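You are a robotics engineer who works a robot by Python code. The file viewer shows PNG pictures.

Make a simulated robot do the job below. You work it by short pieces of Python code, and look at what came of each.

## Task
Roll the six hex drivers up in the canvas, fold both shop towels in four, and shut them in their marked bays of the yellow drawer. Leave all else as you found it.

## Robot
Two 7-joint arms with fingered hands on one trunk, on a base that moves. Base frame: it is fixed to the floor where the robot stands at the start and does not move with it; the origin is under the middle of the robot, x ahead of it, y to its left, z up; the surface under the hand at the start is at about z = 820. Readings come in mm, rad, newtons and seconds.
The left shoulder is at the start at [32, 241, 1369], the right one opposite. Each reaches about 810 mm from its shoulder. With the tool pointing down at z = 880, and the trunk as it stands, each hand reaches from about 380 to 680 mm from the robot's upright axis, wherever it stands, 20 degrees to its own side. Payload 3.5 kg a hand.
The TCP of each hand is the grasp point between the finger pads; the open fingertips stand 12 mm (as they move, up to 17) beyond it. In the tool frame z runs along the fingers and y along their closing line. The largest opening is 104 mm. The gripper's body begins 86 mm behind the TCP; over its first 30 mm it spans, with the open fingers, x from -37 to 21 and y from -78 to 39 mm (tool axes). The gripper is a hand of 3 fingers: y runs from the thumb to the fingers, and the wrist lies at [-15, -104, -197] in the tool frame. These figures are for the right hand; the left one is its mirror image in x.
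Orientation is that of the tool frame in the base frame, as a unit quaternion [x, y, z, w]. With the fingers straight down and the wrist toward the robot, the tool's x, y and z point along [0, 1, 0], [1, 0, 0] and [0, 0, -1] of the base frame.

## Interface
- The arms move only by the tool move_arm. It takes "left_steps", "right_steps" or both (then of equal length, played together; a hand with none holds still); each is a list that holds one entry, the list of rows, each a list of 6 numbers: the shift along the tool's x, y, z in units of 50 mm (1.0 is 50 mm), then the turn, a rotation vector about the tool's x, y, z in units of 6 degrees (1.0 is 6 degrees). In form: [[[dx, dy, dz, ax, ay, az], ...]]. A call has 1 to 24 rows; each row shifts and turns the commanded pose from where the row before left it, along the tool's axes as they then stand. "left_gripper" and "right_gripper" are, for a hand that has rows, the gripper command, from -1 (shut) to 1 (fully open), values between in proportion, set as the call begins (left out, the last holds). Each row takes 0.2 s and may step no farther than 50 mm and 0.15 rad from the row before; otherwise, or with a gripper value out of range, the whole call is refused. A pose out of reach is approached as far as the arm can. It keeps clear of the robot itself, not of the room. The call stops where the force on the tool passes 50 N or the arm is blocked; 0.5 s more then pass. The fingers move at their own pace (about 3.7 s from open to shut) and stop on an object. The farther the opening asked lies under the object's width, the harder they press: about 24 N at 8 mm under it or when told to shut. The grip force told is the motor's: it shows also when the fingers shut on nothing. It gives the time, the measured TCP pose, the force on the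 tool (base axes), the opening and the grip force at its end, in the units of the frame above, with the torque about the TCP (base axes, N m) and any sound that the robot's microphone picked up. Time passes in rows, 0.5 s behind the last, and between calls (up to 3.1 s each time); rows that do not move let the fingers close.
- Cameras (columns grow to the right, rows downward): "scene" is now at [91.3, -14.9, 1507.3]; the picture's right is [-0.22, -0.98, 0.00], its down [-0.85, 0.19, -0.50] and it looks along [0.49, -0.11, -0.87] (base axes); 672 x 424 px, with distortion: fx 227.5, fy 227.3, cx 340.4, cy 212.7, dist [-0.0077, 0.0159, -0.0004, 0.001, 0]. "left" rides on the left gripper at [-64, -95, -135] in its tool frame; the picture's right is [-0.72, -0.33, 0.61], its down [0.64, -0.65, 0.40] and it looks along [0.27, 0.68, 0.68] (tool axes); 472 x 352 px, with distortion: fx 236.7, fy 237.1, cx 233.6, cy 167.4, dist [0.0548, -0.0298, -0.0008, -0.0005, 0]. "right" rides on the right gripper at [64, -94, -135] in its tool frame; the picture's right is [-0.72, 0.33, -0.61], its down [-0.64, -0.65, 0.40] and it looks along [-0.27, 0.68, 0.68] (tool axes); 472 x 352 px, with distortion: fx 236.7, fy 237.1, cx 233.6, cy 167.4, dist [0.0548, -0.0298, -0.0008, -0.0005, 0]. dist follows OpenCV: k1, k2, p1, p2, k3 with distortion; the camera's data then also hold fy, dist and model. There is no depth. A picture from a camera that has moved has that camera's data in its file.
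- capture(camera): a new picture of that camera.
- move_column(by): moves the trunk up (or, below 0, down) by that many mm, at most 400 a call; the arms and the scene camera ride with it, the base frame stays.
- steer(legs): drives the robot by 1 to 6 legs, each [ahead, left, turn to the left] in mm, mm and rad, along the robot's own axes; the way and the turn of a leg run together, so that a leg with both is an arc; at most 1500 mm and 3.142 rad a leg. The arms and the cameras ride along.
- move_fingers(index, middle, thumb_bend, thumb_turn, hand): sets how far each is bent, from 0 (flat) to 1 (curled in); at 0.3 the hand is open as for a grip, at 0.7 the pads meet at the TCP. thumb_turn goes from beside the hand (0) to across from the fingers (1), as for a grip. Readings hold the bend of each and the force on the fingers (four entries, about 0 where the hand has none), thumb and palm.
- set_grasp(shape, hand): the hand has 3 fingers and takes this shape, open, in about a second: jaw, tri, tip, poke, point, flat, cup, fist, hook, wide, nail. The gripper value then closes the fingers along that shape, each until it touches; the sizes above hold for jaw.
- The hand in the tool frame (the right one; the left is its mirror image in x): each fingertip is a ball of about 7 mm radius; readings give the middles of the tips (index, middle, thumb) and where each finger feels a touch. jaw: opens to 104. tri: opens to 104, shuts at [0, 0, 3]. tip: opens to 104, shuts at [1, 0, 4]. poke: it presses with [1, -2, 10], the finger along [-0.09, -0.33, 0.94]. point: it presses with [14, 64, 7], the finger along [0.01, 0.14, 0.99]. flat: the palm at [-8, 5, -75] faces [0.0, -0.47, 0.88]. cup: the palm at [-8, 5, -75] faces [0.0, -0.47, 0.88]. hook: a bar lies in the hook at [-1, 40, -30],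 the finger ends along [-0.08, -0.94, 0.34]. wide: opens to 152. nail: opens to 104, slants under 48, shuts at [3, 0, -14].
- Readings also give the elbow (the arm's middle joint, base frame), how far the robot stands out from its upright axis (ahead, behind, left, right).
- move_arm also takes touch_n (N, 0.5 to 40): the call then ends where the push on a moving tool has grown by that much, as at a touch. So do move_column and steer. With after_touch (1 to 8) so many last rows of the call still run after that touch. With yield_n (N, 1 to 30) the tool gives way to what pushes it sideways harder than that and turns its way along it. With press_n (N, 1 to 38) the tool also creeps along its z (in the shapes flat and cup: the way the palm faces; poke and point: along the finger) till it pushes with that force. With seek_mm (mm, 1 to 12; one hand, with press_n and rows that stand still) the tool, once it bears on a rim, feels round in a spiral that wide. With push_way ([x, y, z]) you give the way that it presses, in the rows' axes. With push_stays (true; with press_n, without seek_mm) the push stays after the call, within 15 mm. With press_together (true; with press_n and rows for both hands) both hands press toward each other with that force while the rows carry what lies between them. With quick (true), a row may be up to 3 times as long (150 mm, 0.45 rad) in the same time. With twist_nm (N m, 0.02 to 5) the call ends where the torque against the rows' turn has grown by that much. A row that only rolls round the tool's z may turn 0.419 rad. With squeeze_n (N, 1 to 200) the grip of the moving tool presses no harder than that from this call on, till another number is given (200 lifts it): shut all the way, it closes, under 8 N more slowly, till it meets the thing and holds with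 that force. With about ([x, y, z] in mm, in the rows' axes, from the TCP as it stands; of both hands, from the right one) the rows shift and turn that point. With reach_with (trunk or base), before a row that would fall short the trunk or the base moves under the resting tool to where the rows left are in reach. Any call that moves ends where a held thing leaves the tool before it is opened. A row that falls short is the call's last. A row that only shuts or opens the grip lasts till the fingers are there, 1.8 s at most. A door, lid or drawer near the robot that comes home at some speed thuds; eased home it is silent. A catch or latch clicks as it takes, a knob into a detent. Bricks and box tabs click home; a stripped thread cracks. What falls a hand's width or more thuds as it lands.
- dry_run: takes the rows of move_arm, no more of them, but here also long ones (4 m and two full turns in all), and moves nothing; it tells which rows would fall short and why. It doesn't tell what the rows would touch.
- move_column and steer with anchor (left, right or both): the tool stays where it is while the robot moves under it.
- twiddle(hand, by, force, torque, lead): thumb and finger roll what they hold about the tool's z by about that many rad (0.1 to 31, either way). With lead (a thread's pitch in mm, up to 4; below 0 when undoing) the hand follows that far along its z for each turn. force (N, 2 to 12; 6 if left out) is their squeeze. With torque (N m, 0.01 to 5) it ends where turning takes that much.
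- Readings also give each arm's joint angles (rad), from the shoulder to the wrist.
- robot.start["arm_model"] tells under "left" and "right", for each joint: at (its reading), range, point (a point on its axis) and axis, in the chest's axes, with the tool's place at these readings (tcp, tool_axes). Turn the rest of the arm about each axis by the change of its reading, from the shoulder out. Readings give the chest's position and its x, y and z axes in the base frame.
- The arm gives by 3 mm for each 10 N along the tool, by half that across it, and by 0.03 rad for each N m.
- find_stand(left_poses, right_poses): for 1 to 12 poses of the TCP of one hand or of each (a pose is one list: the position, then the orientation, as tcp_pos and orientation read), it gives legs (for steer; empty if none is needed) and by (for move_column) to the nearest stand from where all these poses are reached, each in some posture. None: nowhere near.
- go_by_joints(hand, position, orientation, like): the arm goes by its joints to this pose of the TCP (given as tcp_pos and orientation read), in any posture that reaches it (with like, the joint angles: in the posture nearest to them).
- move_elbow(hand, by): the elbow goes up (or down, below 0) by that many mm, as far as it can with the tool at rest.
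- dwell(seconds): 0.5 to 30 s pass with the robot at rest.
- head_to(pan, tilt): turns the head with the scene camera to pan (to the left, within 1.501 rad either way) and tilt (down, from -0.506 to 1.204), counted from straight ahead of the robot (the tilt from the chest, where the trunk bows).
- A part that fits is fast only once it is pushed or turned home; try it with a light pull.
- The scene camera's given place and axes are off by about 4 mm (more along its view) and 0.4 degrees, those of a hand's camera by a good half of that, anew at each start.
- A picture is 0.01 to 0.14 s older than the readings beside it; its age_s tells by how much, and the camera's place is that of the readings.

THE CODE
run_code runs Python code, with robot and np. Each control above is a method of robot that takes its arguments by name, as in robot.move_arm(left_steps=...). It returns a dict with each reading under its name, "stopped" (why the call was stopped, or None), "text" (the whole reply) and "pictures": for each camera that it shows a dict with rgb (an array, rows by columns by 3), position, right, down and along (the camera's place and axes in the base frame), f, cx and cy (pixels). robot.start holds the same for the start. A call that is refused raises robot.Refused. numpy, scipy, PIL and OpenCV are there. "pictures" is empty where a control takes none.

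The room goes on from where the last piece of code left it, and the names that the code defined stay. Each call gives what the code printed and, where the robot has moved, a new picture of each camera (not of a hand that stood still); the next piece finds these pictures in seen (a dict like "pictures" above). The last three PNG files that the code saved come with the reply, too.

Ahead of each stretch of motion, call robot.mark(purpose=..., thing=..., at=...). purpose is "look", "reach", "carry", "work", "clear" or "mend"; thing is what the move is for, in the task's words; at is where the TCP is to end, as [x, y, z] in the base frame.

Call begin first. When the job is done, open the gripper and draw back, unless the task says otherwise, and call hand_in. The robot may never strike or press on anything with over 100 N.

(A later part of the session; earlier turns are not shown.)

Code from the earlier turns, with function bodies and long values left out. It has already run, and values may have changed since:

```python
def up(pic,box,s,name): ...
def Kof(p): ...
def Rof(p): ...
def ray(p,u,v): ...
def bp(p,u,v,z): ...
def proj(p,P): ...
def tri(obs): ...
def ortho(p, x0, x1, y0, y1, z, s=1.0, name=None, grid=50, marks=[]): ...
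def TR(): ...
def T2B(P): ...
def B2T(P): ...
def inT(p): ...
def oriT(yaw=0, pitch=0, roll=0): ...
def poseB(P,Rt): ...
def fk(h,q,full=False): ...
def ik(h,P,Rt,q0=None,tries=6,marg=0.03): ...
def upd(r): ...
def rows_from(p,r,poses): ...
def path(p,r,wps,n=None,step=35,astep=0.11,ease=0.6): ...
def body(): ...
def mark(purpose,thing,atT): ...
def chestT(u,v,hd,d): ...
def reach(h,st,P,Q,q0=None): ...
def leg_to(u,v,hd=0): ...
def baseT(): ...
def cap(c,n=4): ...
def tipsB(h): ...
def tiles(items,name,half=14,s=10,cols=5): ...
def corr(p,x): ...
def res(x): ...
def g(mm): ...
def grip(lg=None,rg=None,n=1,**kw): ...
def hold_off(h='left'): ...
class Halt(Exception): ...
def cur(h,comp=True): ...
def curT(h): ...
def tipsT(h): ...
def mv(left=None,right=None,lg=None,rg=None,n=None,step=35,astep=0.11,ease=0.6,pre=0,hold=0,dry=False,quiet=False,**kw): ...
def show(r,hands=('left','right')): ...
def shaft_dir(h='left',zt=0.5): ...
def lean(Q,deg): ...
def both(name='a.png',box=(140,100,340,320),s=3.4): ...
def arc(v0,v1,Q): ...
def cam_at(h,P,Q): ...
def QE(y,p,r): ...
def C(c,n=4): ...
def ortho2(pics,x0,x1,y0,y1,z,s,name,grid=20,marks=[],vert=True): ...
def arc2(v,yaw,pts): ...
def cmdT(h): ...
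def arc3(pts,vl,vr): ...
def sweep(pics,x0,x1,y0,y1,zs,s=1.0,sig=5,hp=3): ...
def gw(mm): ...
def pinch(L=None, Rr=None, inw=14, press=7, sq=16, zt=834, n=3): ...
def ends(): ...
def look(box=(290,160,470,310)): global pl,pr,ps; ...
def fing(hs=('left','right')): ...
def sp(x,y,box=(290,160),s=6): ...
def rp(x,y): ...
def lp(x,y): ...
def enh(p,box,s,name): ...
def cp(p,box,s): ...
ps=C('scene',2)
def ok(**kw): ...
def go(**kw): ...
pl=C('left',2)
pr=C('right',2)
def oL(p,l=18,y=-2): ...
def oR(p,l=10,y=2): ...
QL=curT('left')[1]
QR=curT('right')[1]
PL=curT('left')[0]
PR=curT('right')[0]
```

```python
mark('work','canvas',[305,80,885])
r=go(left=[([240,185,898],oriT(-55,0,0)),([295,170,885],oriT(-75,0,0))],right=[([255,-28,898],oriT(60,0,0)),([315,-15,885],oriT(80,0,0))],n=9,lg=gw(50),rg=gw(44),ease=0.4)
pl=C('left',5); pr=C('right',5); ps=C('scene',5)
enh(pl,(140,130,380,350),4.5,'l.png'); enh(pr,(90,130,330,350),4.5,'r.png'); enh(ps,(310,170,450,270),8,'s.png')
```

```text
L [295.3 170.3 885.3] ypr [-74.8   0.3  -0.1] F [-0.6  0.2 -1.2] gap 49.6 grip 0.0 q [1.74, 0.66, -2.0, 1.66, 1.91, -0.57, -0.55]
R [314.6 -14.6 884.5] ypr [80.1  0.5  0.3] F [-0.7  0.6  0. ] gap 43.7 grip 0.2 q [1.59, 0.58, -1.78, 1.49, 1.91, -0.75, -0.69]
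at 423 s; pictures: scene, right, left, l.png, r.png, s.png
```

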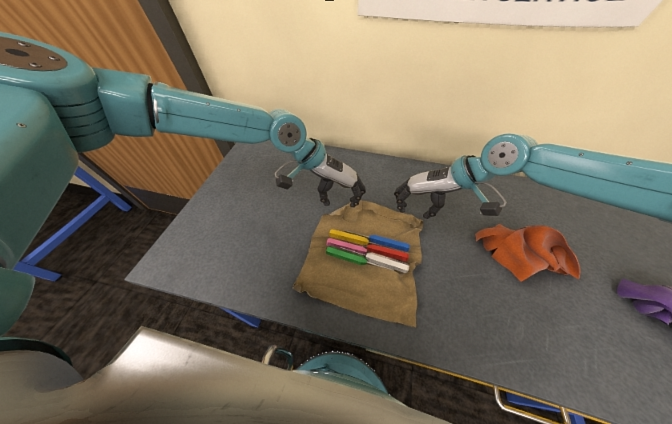

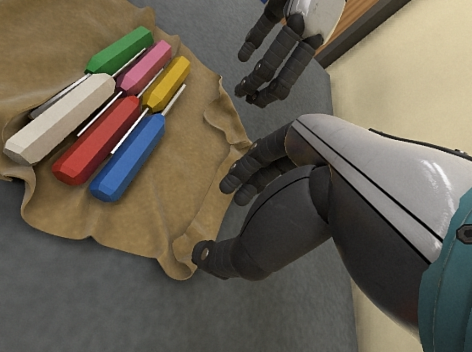

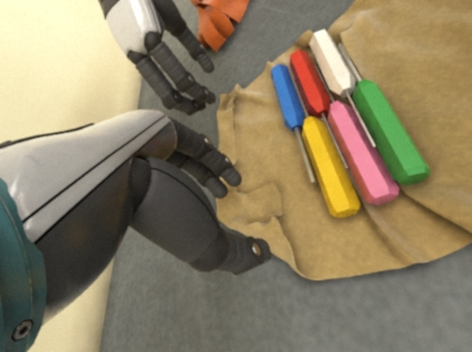

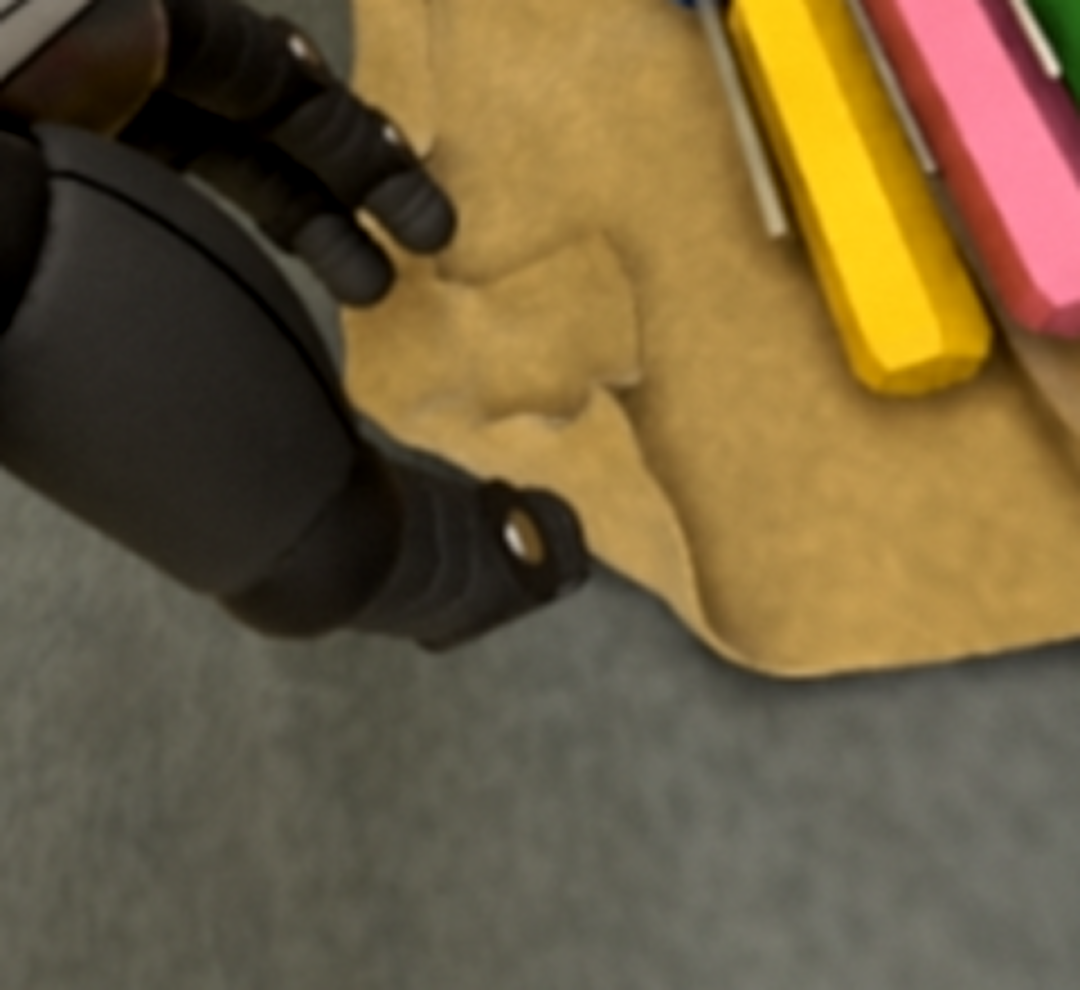

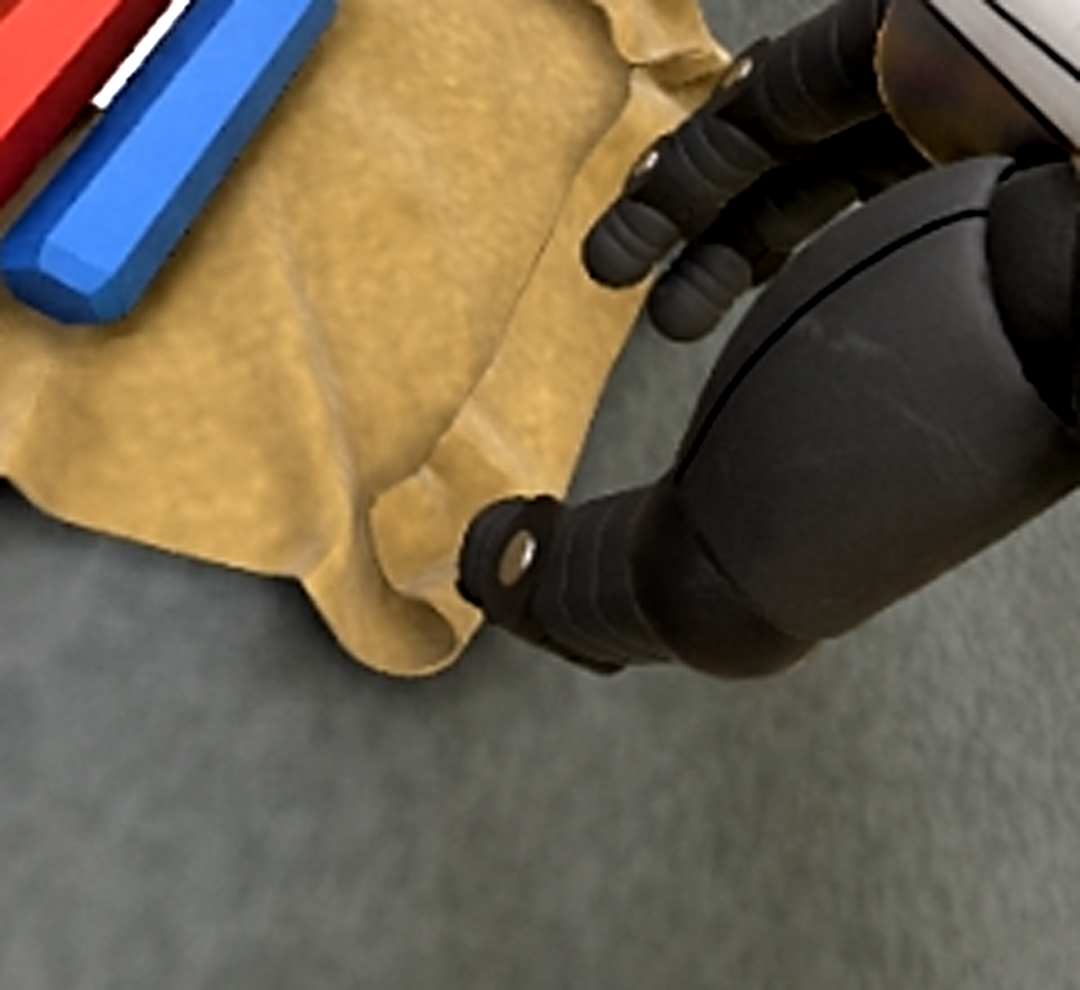

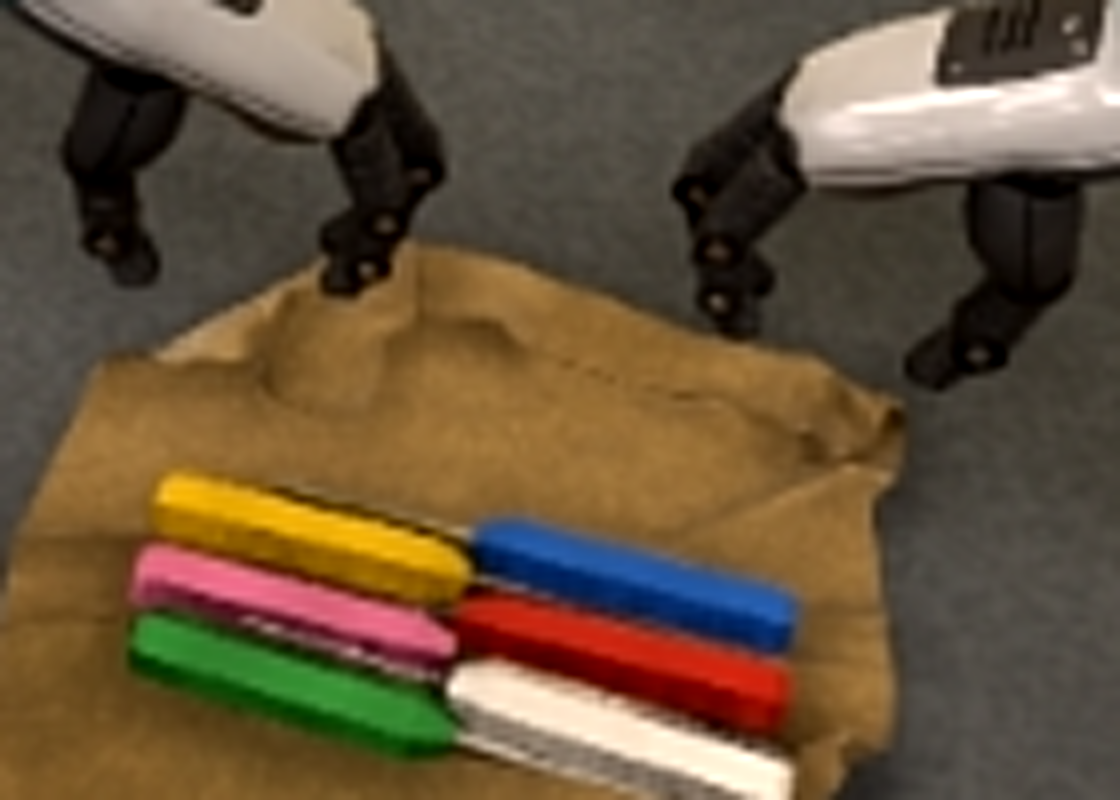

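```python
l_=cp(pl,(140,130),4.5); r_=cp(pr,(90,130),4.5); s_=cp(ps,(310,170),8)
rr=lambda x,y:(pr,x,y)
for nm,o in dict(c1=[l_(600,232),s_(372,400),rr(222,128)],c2=[l_(638,383),s_(280,393),rr(204,118)],ridge=[l_(600,390),s_(255,360)],sidefold=[l_(760,672),s_(105,365)],rc=[r_(372,500),s_(820,462)],r2=[r_(462,405),s_(720,393)],r3=[r_(455,640),s_(900,405)],r4=[r_(425,465),s_(800,432)]).items():
    X,e=tri(o); print(nm,X,e)
ortho2([pl,pr,ps],250,380,-70,230,828,3.6,'o.png',grid=10)
```

```text
c1 [298.1 122.9 826. ] [[-9.0, 3.8], [0.7, -1.7], [-11.3, -3.8]]
c2 [296.3 153.3 805.6] [[0.7, 1.6], [1.0, 1.6], [3.4, -1.0]]
ridge [291.3 164.1 837.2] [[0.4, 0.0], [0.1, -0.1]]
sidefold [282.2 216.2 826. ] [[-2.3, -0.9], [-0.4, 0.5]]
rc [306.5 -25.9 823.2] [[-0.2, 0.1], [-0.0, -0.1]]
r2 [325.3   6.4 816.7] [[4.9, -0.8], [0.4, 1.7]]
r3 [325.4 -47.1 837.8] [[-0.3, 0.1], [-0.0, -0.1]]
r4 [312.2 -17.5 829.4] [[0.1, -0.0], [0.0, 0.0]]
at 423 s; pictures: o.png
```

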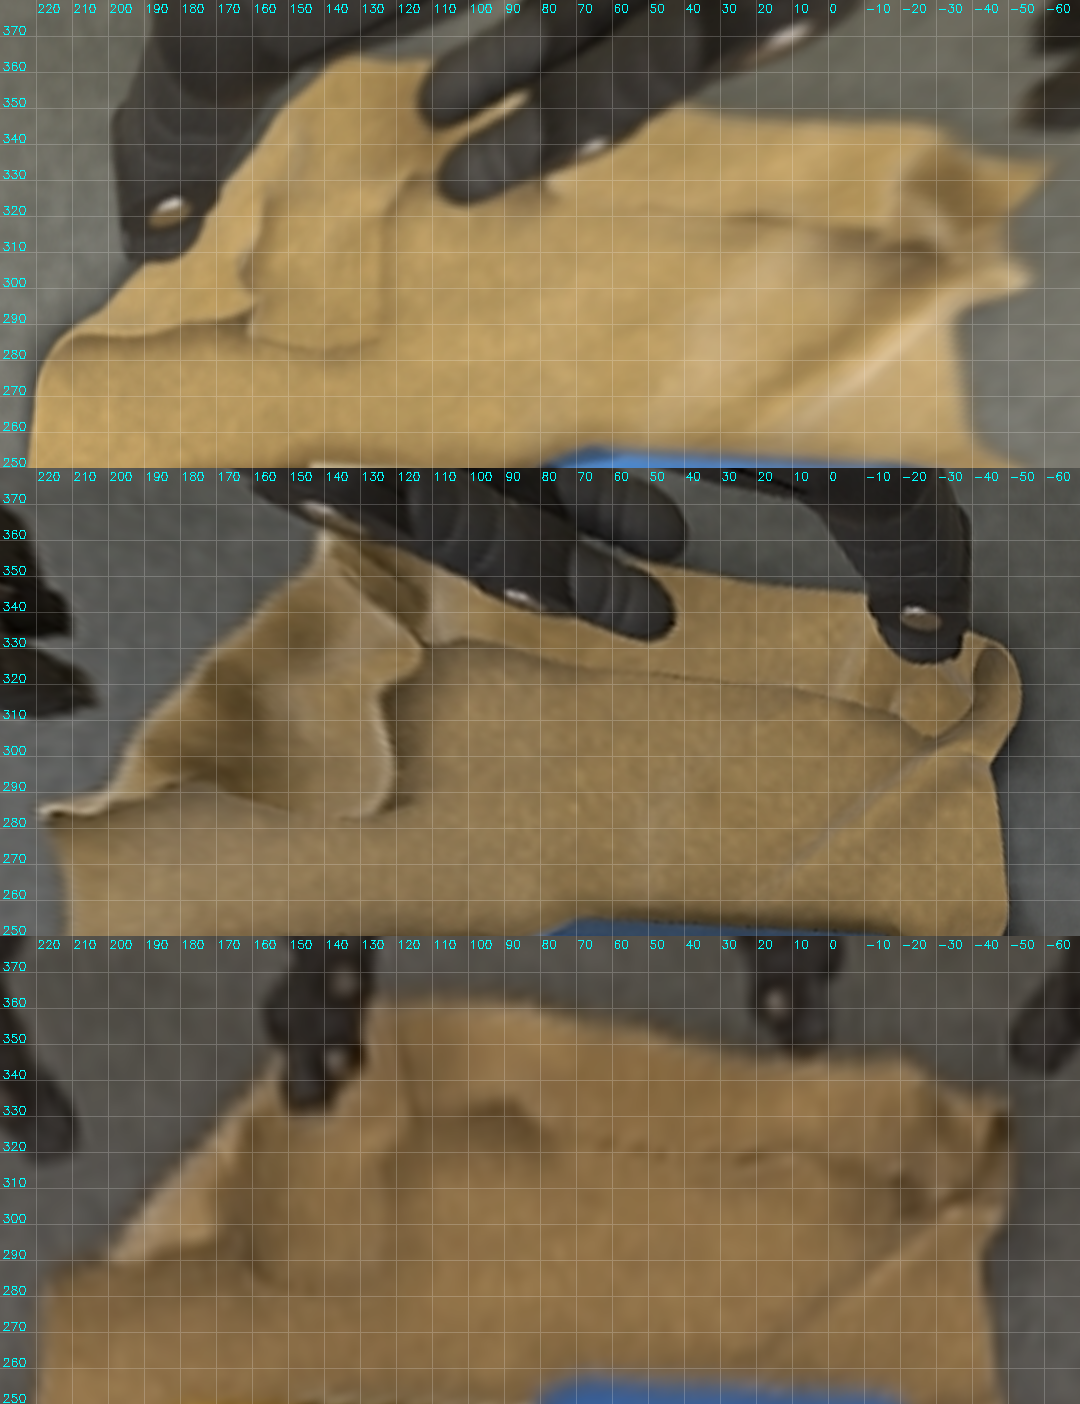

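```python
QL=oriT(-70,0,0); QR=oriT(85,0,0)
mark('work','canvas',[310,70,836])
r=go(left=[([302,163,835.5],QL)],right=[([320,-20,835.5],QR)],n=6,ease=0.5,quiet=True)
r=grip(lg=-1,rg=-1,n=3,squeeze_n=16); fing()
r=go(left=[([297,168,868],oriT(-74,0,0))],right=[([315,-20,865],QR)],n=4,ease=0.3)
pl=C('left',3); pr=C('right',3); ps=C('scene',3)
both('a.png',(60,100,340,340),2.6); enh(ps,(310,170,450,290),7,'s.png')
```

```text
L [302.5 162.7 835.5] ypr [-70.1  -0.1   0.1] F [-0.1  0.4  0.5] gap 0.0 grip 16.1 q [1.67, 0.59, -2.08, 1.59, 1.83, -0.43, -0.45]
R [320.4 -21.  836.1] ypr [85.   0.  -0.4] F [-0.4  0.1  1. ] gap 0.0 grip 15.9 q [1.46, 0.54, -1.73, 1.35, 1.95, -0.78, -0.93]
left bend [0.7, 0.71, 0.7, 1.0] ff [0.0, 0.0, 0.1, 0.0, 0.0, 0.0] tips [[-7.0, 2.5, 3.5], [10.2, 2.0, 5.6], [0.8, -9.2, 4.1]] touch [[-6.7, 29.3, 2.5], [12.9, 32.1, 8.6], [0.6, -35.0, 4.6]]
right bend [0.71, 0.71, 0.7, 1.0] ff [0.1, 0.0, 0.1, 0.0, 0.0, 0.0] tips [[4.9, -1.6, 1.8], [-9.0, 1.1, 4.8], [-1.7, -7.6, 4.4]] touch [[7.3, 31.7, -0.3], None, [0.0, -10.3, 0.7]]
L [296.7 168.4 867.8] ypr [-74.   -0.1   0.4] F [-0.4  0.1 -1. ] gap 0.0 grip 15.7 q [1.71, 0.65, -2.02, 1.64, 1.89, -0.53, -0.54]
R [315.  -20.1 864.4] ypr [85.2 -0.1 -0.1] F [-0.3 -0.1 -0.4] gap 0.0 grip 5.0 q [1.52, 0.57, -1.74, 1.42, 1.96, -0.8, -0.88]
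at 430 s; pictures: scene, right, left, a.png, s.png
```

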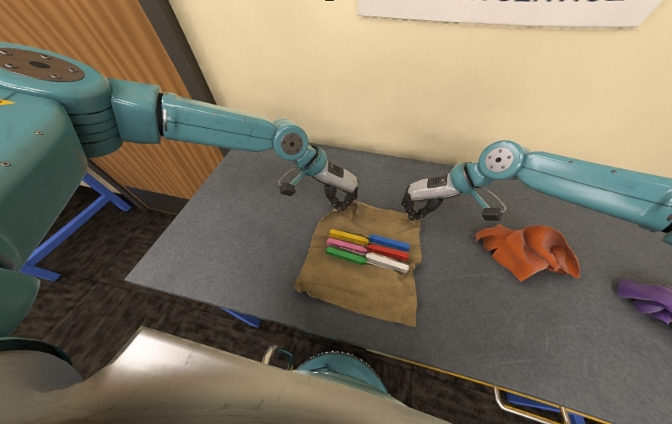

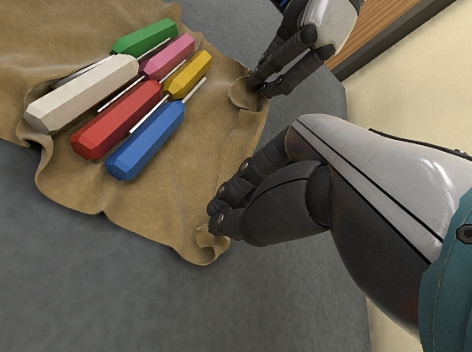

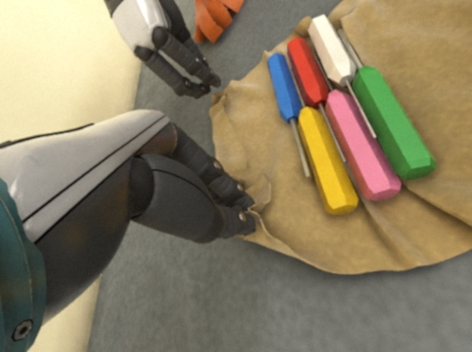

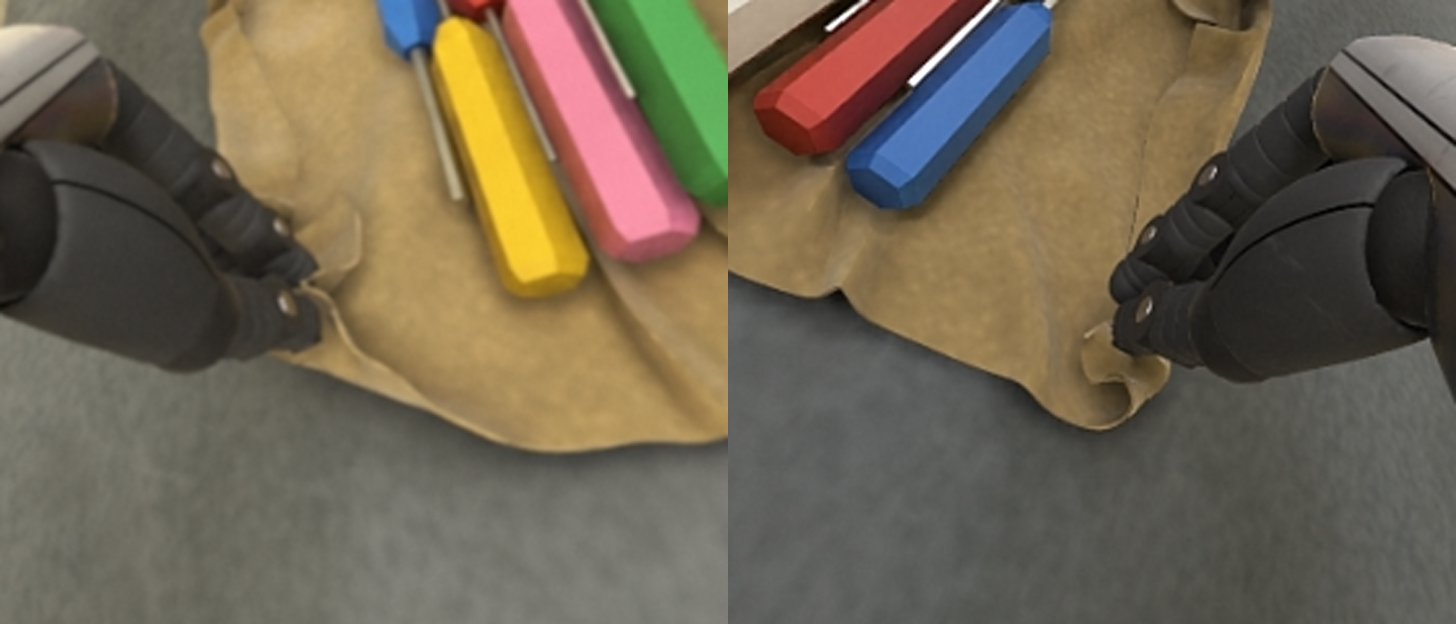

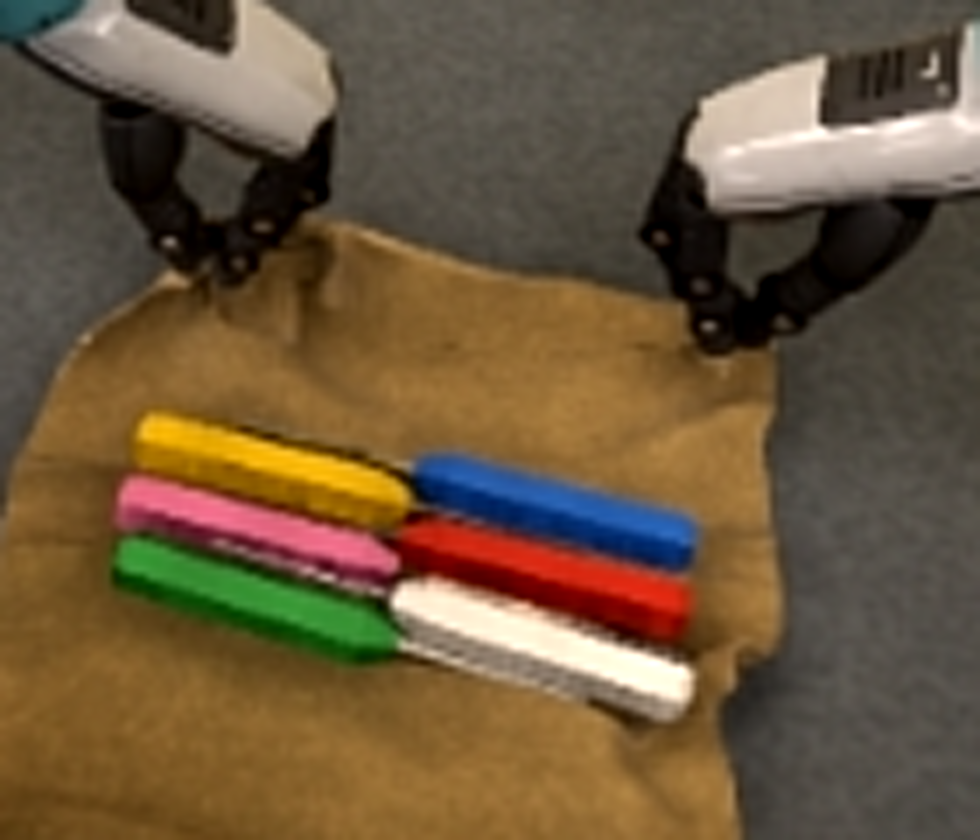

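```python
ortho2([pl,pr,ps],250,380,-70,230,828,3.6,'o.png',grid=10)
r=upd(robot.dwell(seconds=0.5)); show(r); fing()
```

```text
L [297.2 167.8 867.5] ypr [-74.   -0.1   0.2] F [-0.6 -0.4 -0.8] gap 0.0 grip 16.1 q [1.7, 0.65, -2.01, 1.64, 1.89, -0.53, -0.54]
R [315.2 -20.  864.3] ypr [85.3 -0.1 -0.1] F [-0.1 -0.5 -0.4] gap 0.0 grip 2.5 q [1.52, 0.57, -1.74, 1.42, 1.96, -0.8, -0.88]
left bend [0.7, 0.71, 0.7, 1.0] ff [0.0, 0.1, 0.0, 0.1, 0.0, 0.0] tips [[-6.4, 2.8, 3.5], [10.2, 2.0, 5.6], [2.1, -9.9, 3.9]] touch [[-6.7, 29.3, 2.5], [12.9, 32.1, 8.6], [0.6, -35.0, 4.6]]
right bend [0.7, 0.71, 0.7, 1.0] ff [0.0, 0.0, 0.1, 0.1, 0.0, 0.0] tips [[6.1, 4.4, 3.6], [-11.9, 2.9, 3.7], [-1.8, -5.2, 3.4]] touch [[7.3, 31.7, -0.3], None, [0.0, -10.3, 0.7]]
at 431 s; pictures: scene, o.png
```

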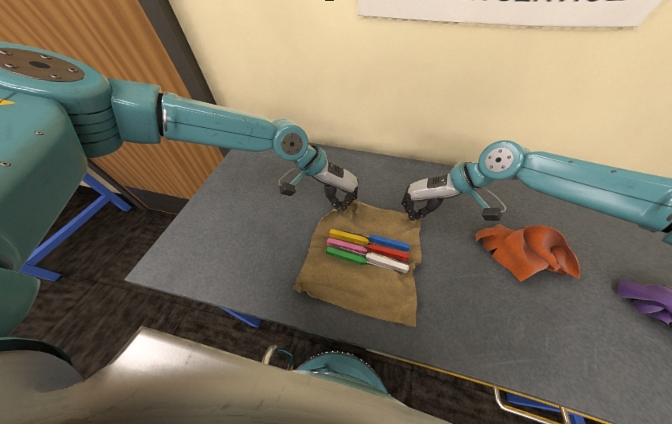

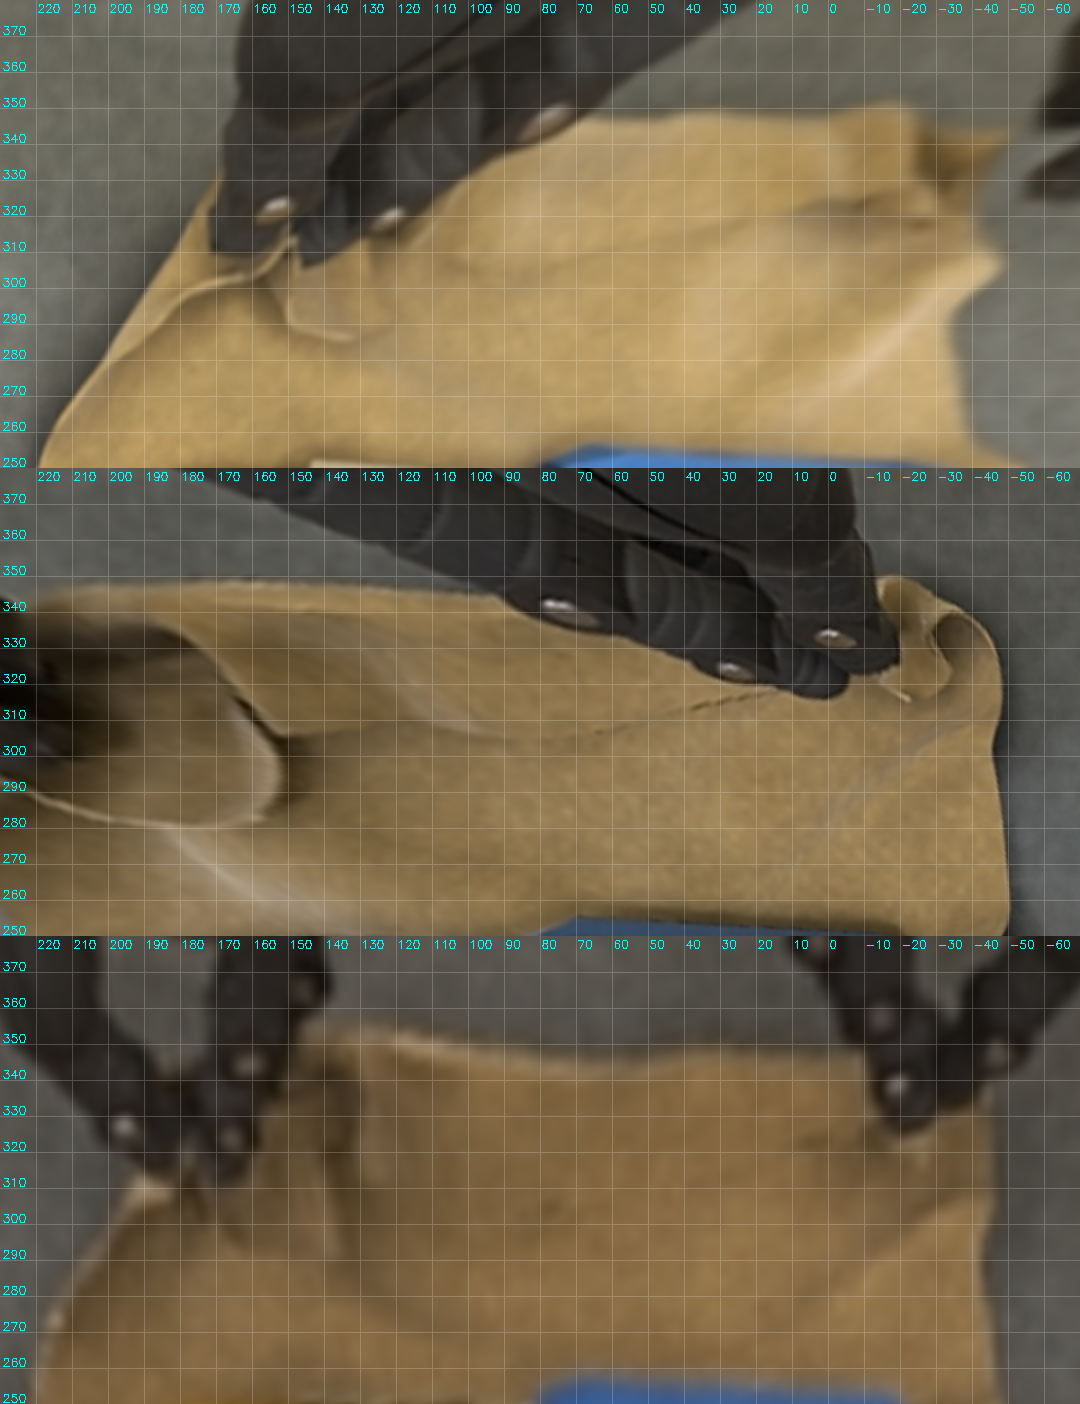

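```python
mark('mend','canvas',[329,-19,833])
QR=oriT(85,0.5,0)
r=mv(right=[([329,-19,850],QR)],n=5,rg=gw(42),ease=0.3,quiet=True)
r=pinch(Rr=(329,-20,QR),inw=0,press=4)
r=go(right=[([322,-20,865],QR)],n=4,ease=0.3,hold=2)
pl=C('left',2); pr=C('right',2); ps=C('scene',2)
both('a.png',(60,100,340,340),2.6); enh(ps,(310,170,450,290),7,'s.png')
```

```text
R [330.4 -19.6 833.7] ypr [85.2  0.6 -0.3] F [-1.2  1.4  3.9] gap 0.0 grip 16.2 q [1.45, 0.5, -1.71, 1.27, 1.96, -0.81, -0.97]
right [[5.4, 10.3, 4.5], [-11.9, 4.2, 4.3], [0.5, -8.2, 4.4]]
R [321.7 -20.8 864.1] ypr [85.2  0.9  0.2] F [-0.2  1.  -1.2] gap 0.0 grip 16.0 q [1.51, 0.55, -1.71, 1.37, 1.94, -0.84, -0.88]
at 438 s; pictures: scene, right, a.png, s.png
```

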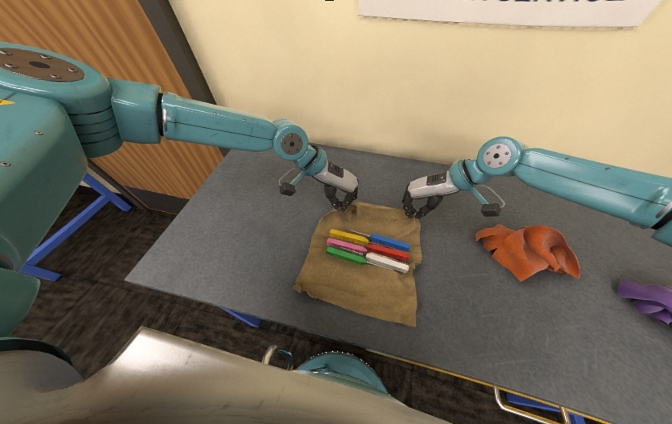

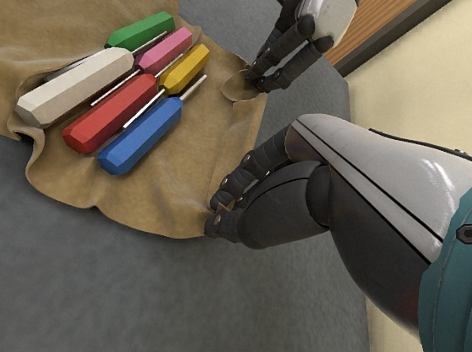

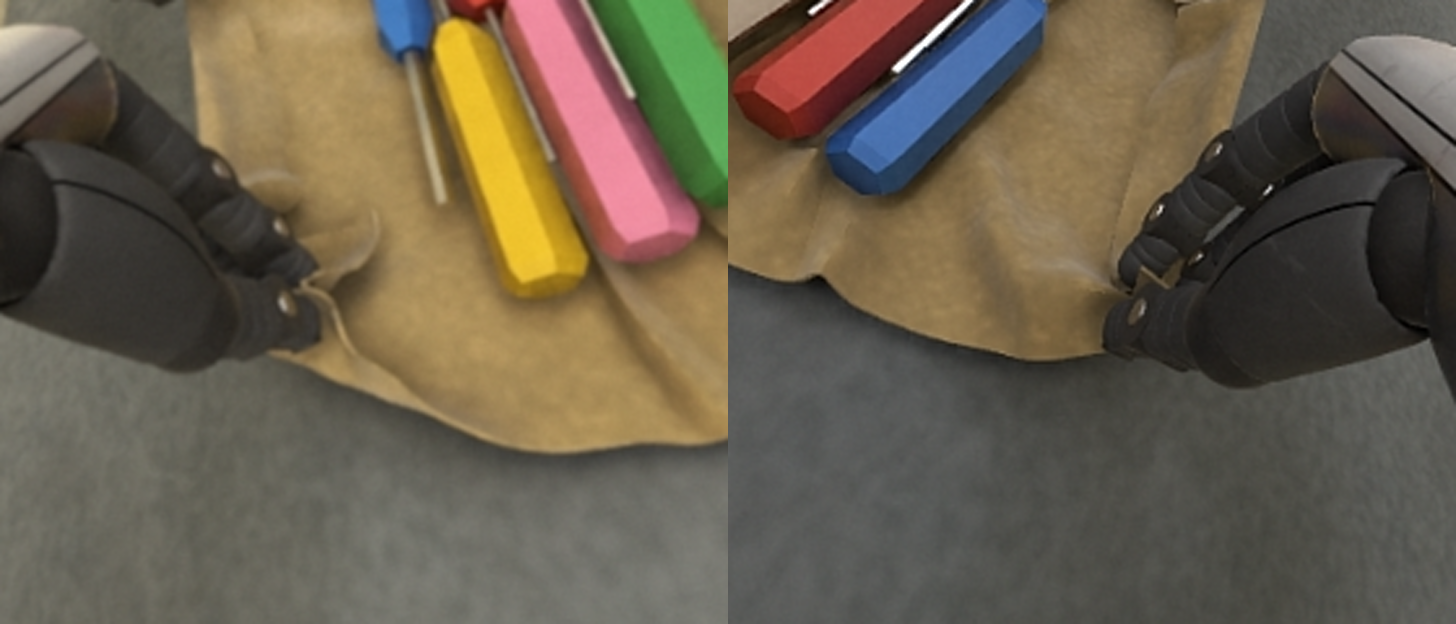

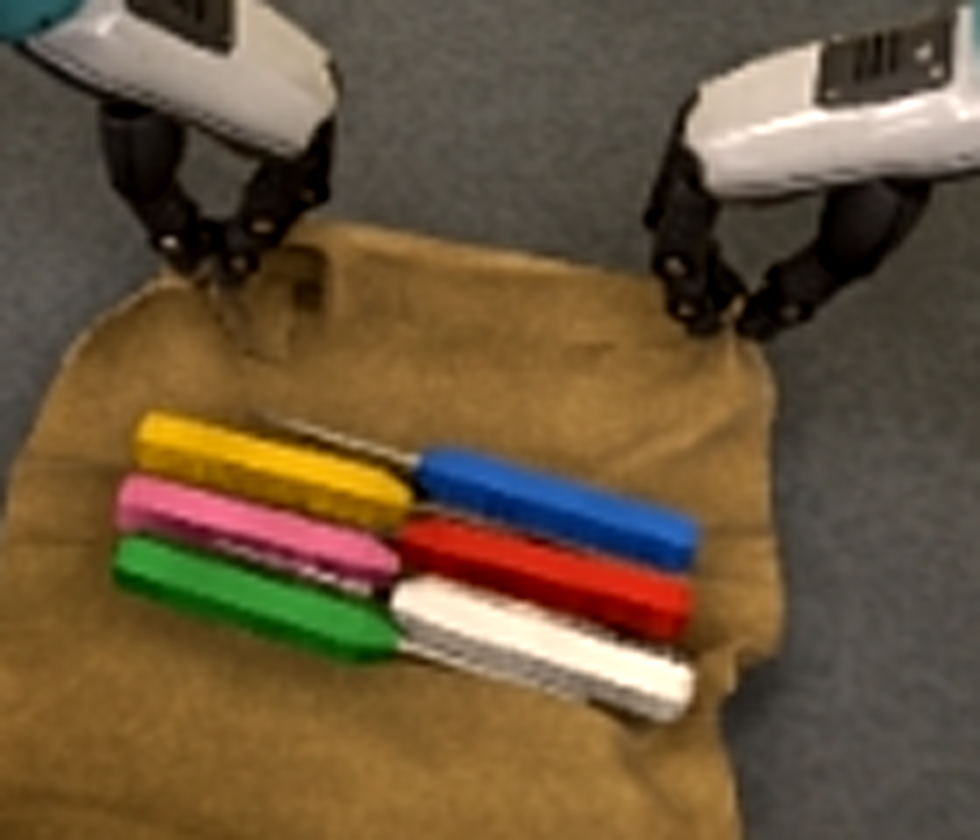

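```python
mark('work','canvas',[184,84,860])
QL2=oriT(-100,0,0)
r=go(left=[([275,180,900],oriT(-82,0,0)),([235,193,910],oriT(-92,0,0)),([198,194,885],QL2),([184,194,866],QL2)],right=[([290,-24,897],QR),([245,-27,908],QR),([203,-28,885],QR),([186,-28,866],QR)],n=13,ease=0.4)
look((290,160,470,340))
```

```text
L [183.6 192.9 867.2] ypr [-100.3   -0.4   -0. ] F [-0.3 -4.4 -0.1] gap 0.0 grip 15.7 q [1.65, 0.84, -1.96, 1.94, 1.94, -0.71, -0.95]
R [185.1 -25.9 866.7] ypr [85.1 -0.1 -0.2] F [-0.2  5.3 -0.4] gap 0.0 grip 15.9 q [1.6, 0.81, -1.91, 2.04, 1.52, -0.61, -0.34]
at 441 s; pictures: scene, right, left, a.png, s.png
```

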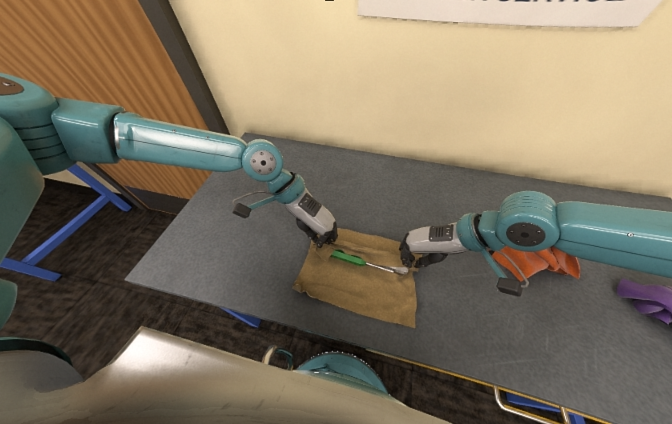

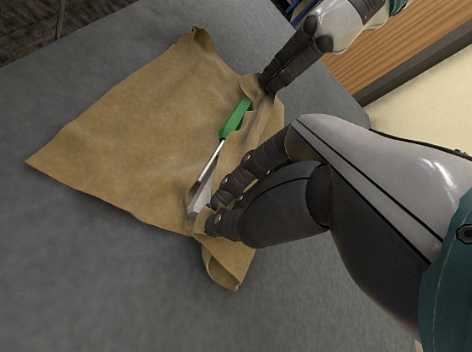

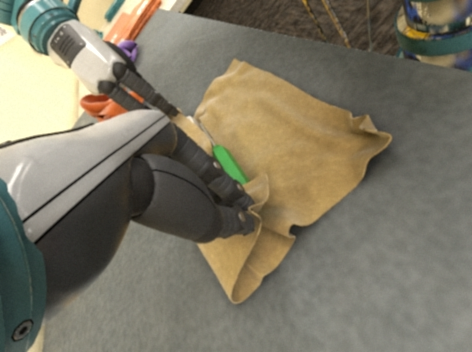

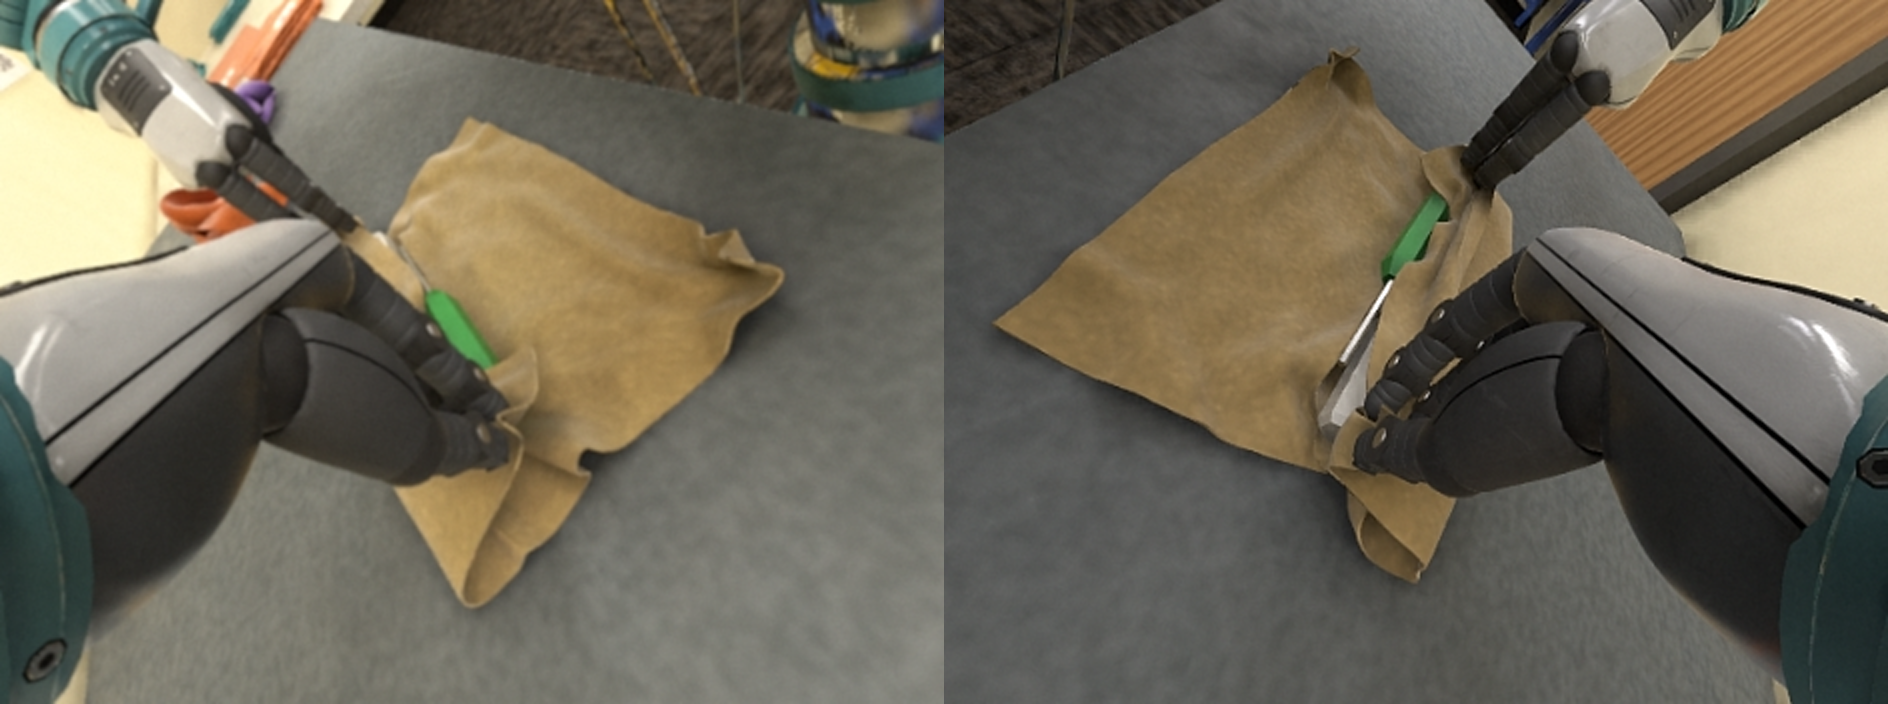

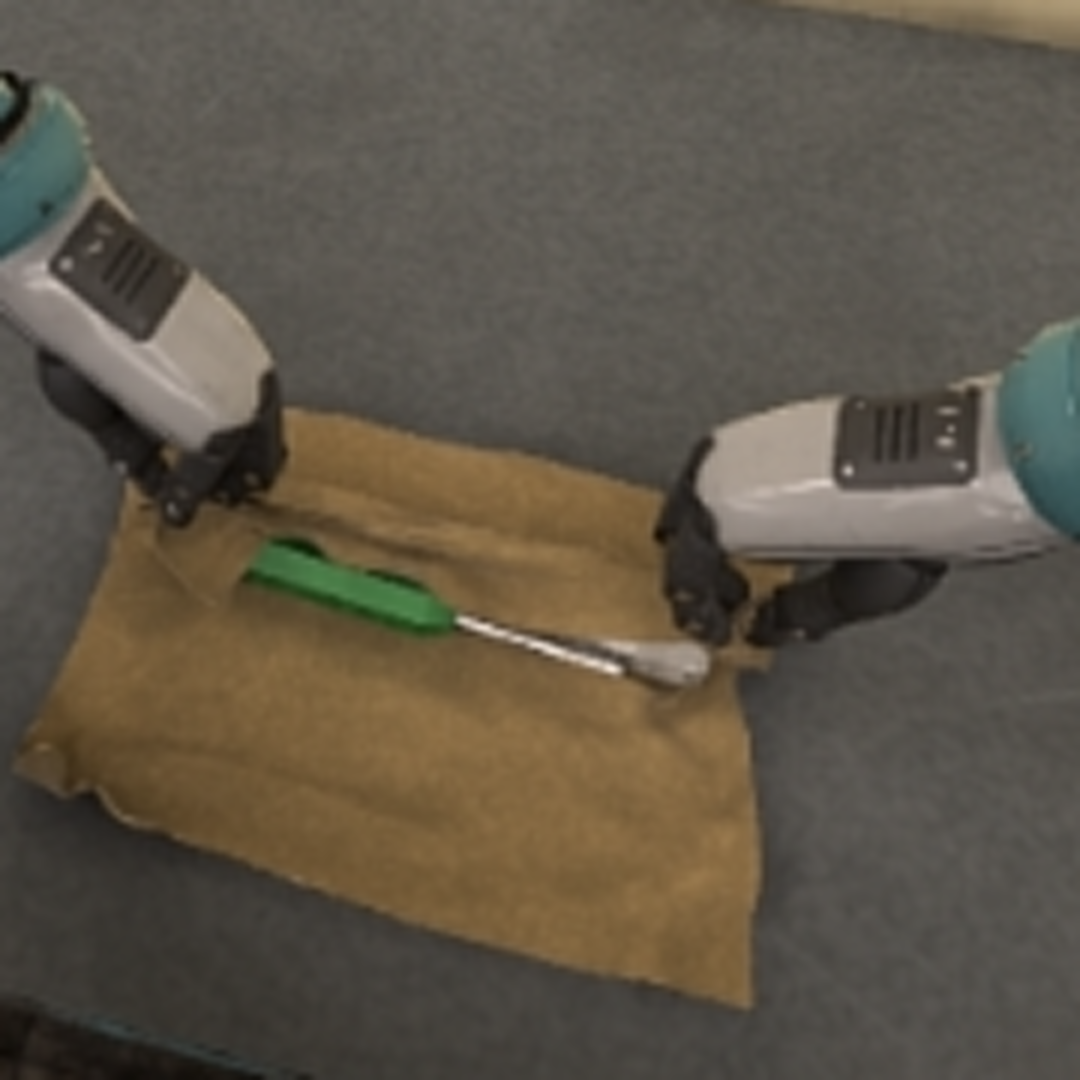

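```python
print('Lfold',tri([lp(470,603),(ps,290+126/6,160+490/6)]))
print('Rfold',bp(pr,(1418-944)/2,580/2,826), bp(pl,470/2,603/2,826))
ortho2([ps,pl,pr],130,300,-70,230,842,3.4,'o.png',grid=10)
```

```text
Lfold (array([218.4, 224.7, 831.5]), [[21.6, -19.7], [0.8, -8.3]])
Rfold [243.5 -53.6 826. ] [246.2 220.7 826. ]
at 441 s; pictures: o.png
```

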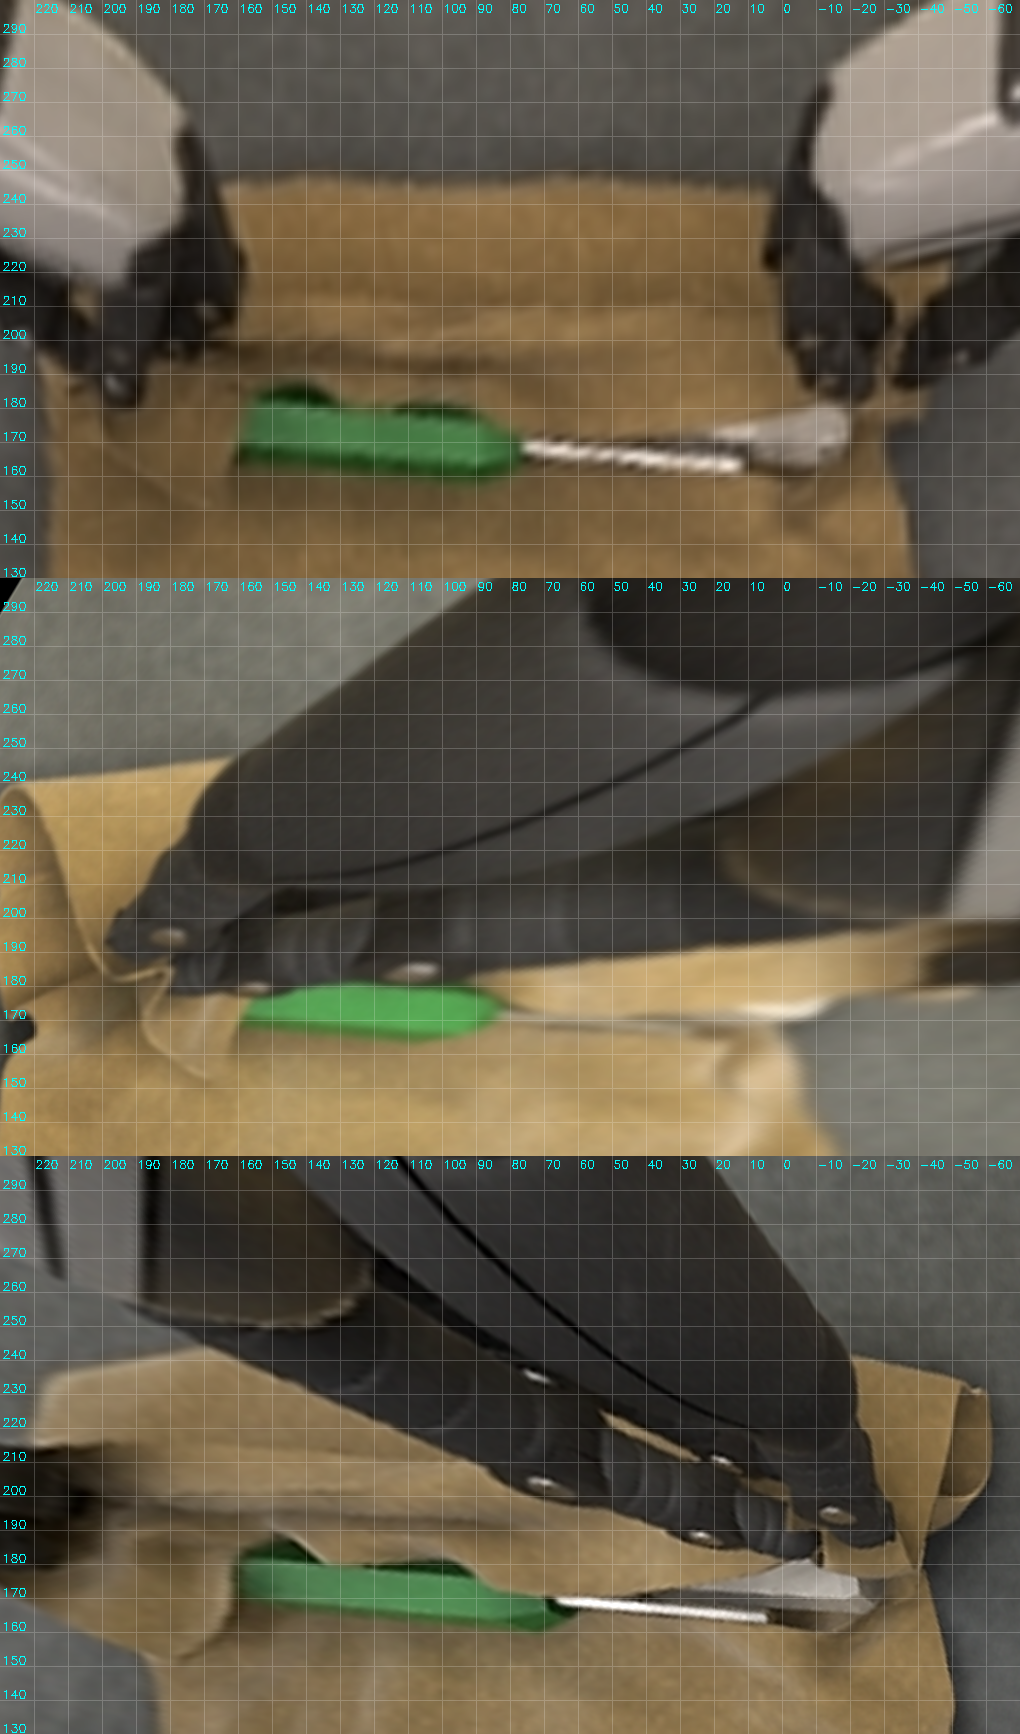

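```python
r=go(left=[([171,190,857],QL2)],right=[([166,-26,860],QR)],n=4,ease=0.4,quiet=True); show(r)
r=mv(left=[([171,194,858],QL2)],right=[([166,-30,861],QR)],n=3,lg=gw(40),rg=gw(40),ease=0,quiet=True)
mark('reach','canvas',[88,83,870])
QL=oriT(-88,0.5,0); QR=oriT(88,0.5,0)
r=go(left=[([166,196,880],QL2),([120,185,885],oriT(-93,0.5,0)),([92,175,872],QL)],right=[([162,-32,882],QR),([120,-20,885],QR),([88,-12,872],QR)],n=9,ease=0.4)
look((280,180,460,350))
ortho2([ps,pl,pr],40,270,-70,240,824,2.8,'o.png',grid=20)
```

```text
L [171.2 189.1 857.3] ypr [-100.1    0.1   -0.1] F [-0.1 -3.9  0. ] gap 0.0 grip 16.0 q [1.64, 0.84, -1.99, 1.97, 1.87, -0.67, -0.89]
R [166.  -26.2 859.4] ypr [84.8  0.6  0.2] F [0.2 4.2 0.6] gap 0.0 grip 15.9 q [1.58, 0.82, -1.93, 2.09, 1.41, -0.61, -0.23]
L [ 92.3 174.5 871.5] ypr [-88.1   0.6   0.2] F [ 0.1  0.2 -0.4] gap 40.1 grip 0.0 q [1.68, 0.92, -2.1, 2.37, 1.15, -0.58, -0.01]
R [ 87.9 -12.2 872.3] ypr [87.9  0.7 -0. ] F [-0.2  0.1 -0.6] gap 40.1 grip 0.0 q [1.54, 0.85, -1.93, 2.37, 1.08, -0.69, 0.09]
at 446 s; pictures: scene, right, left, a.png, s.png, o.png
```

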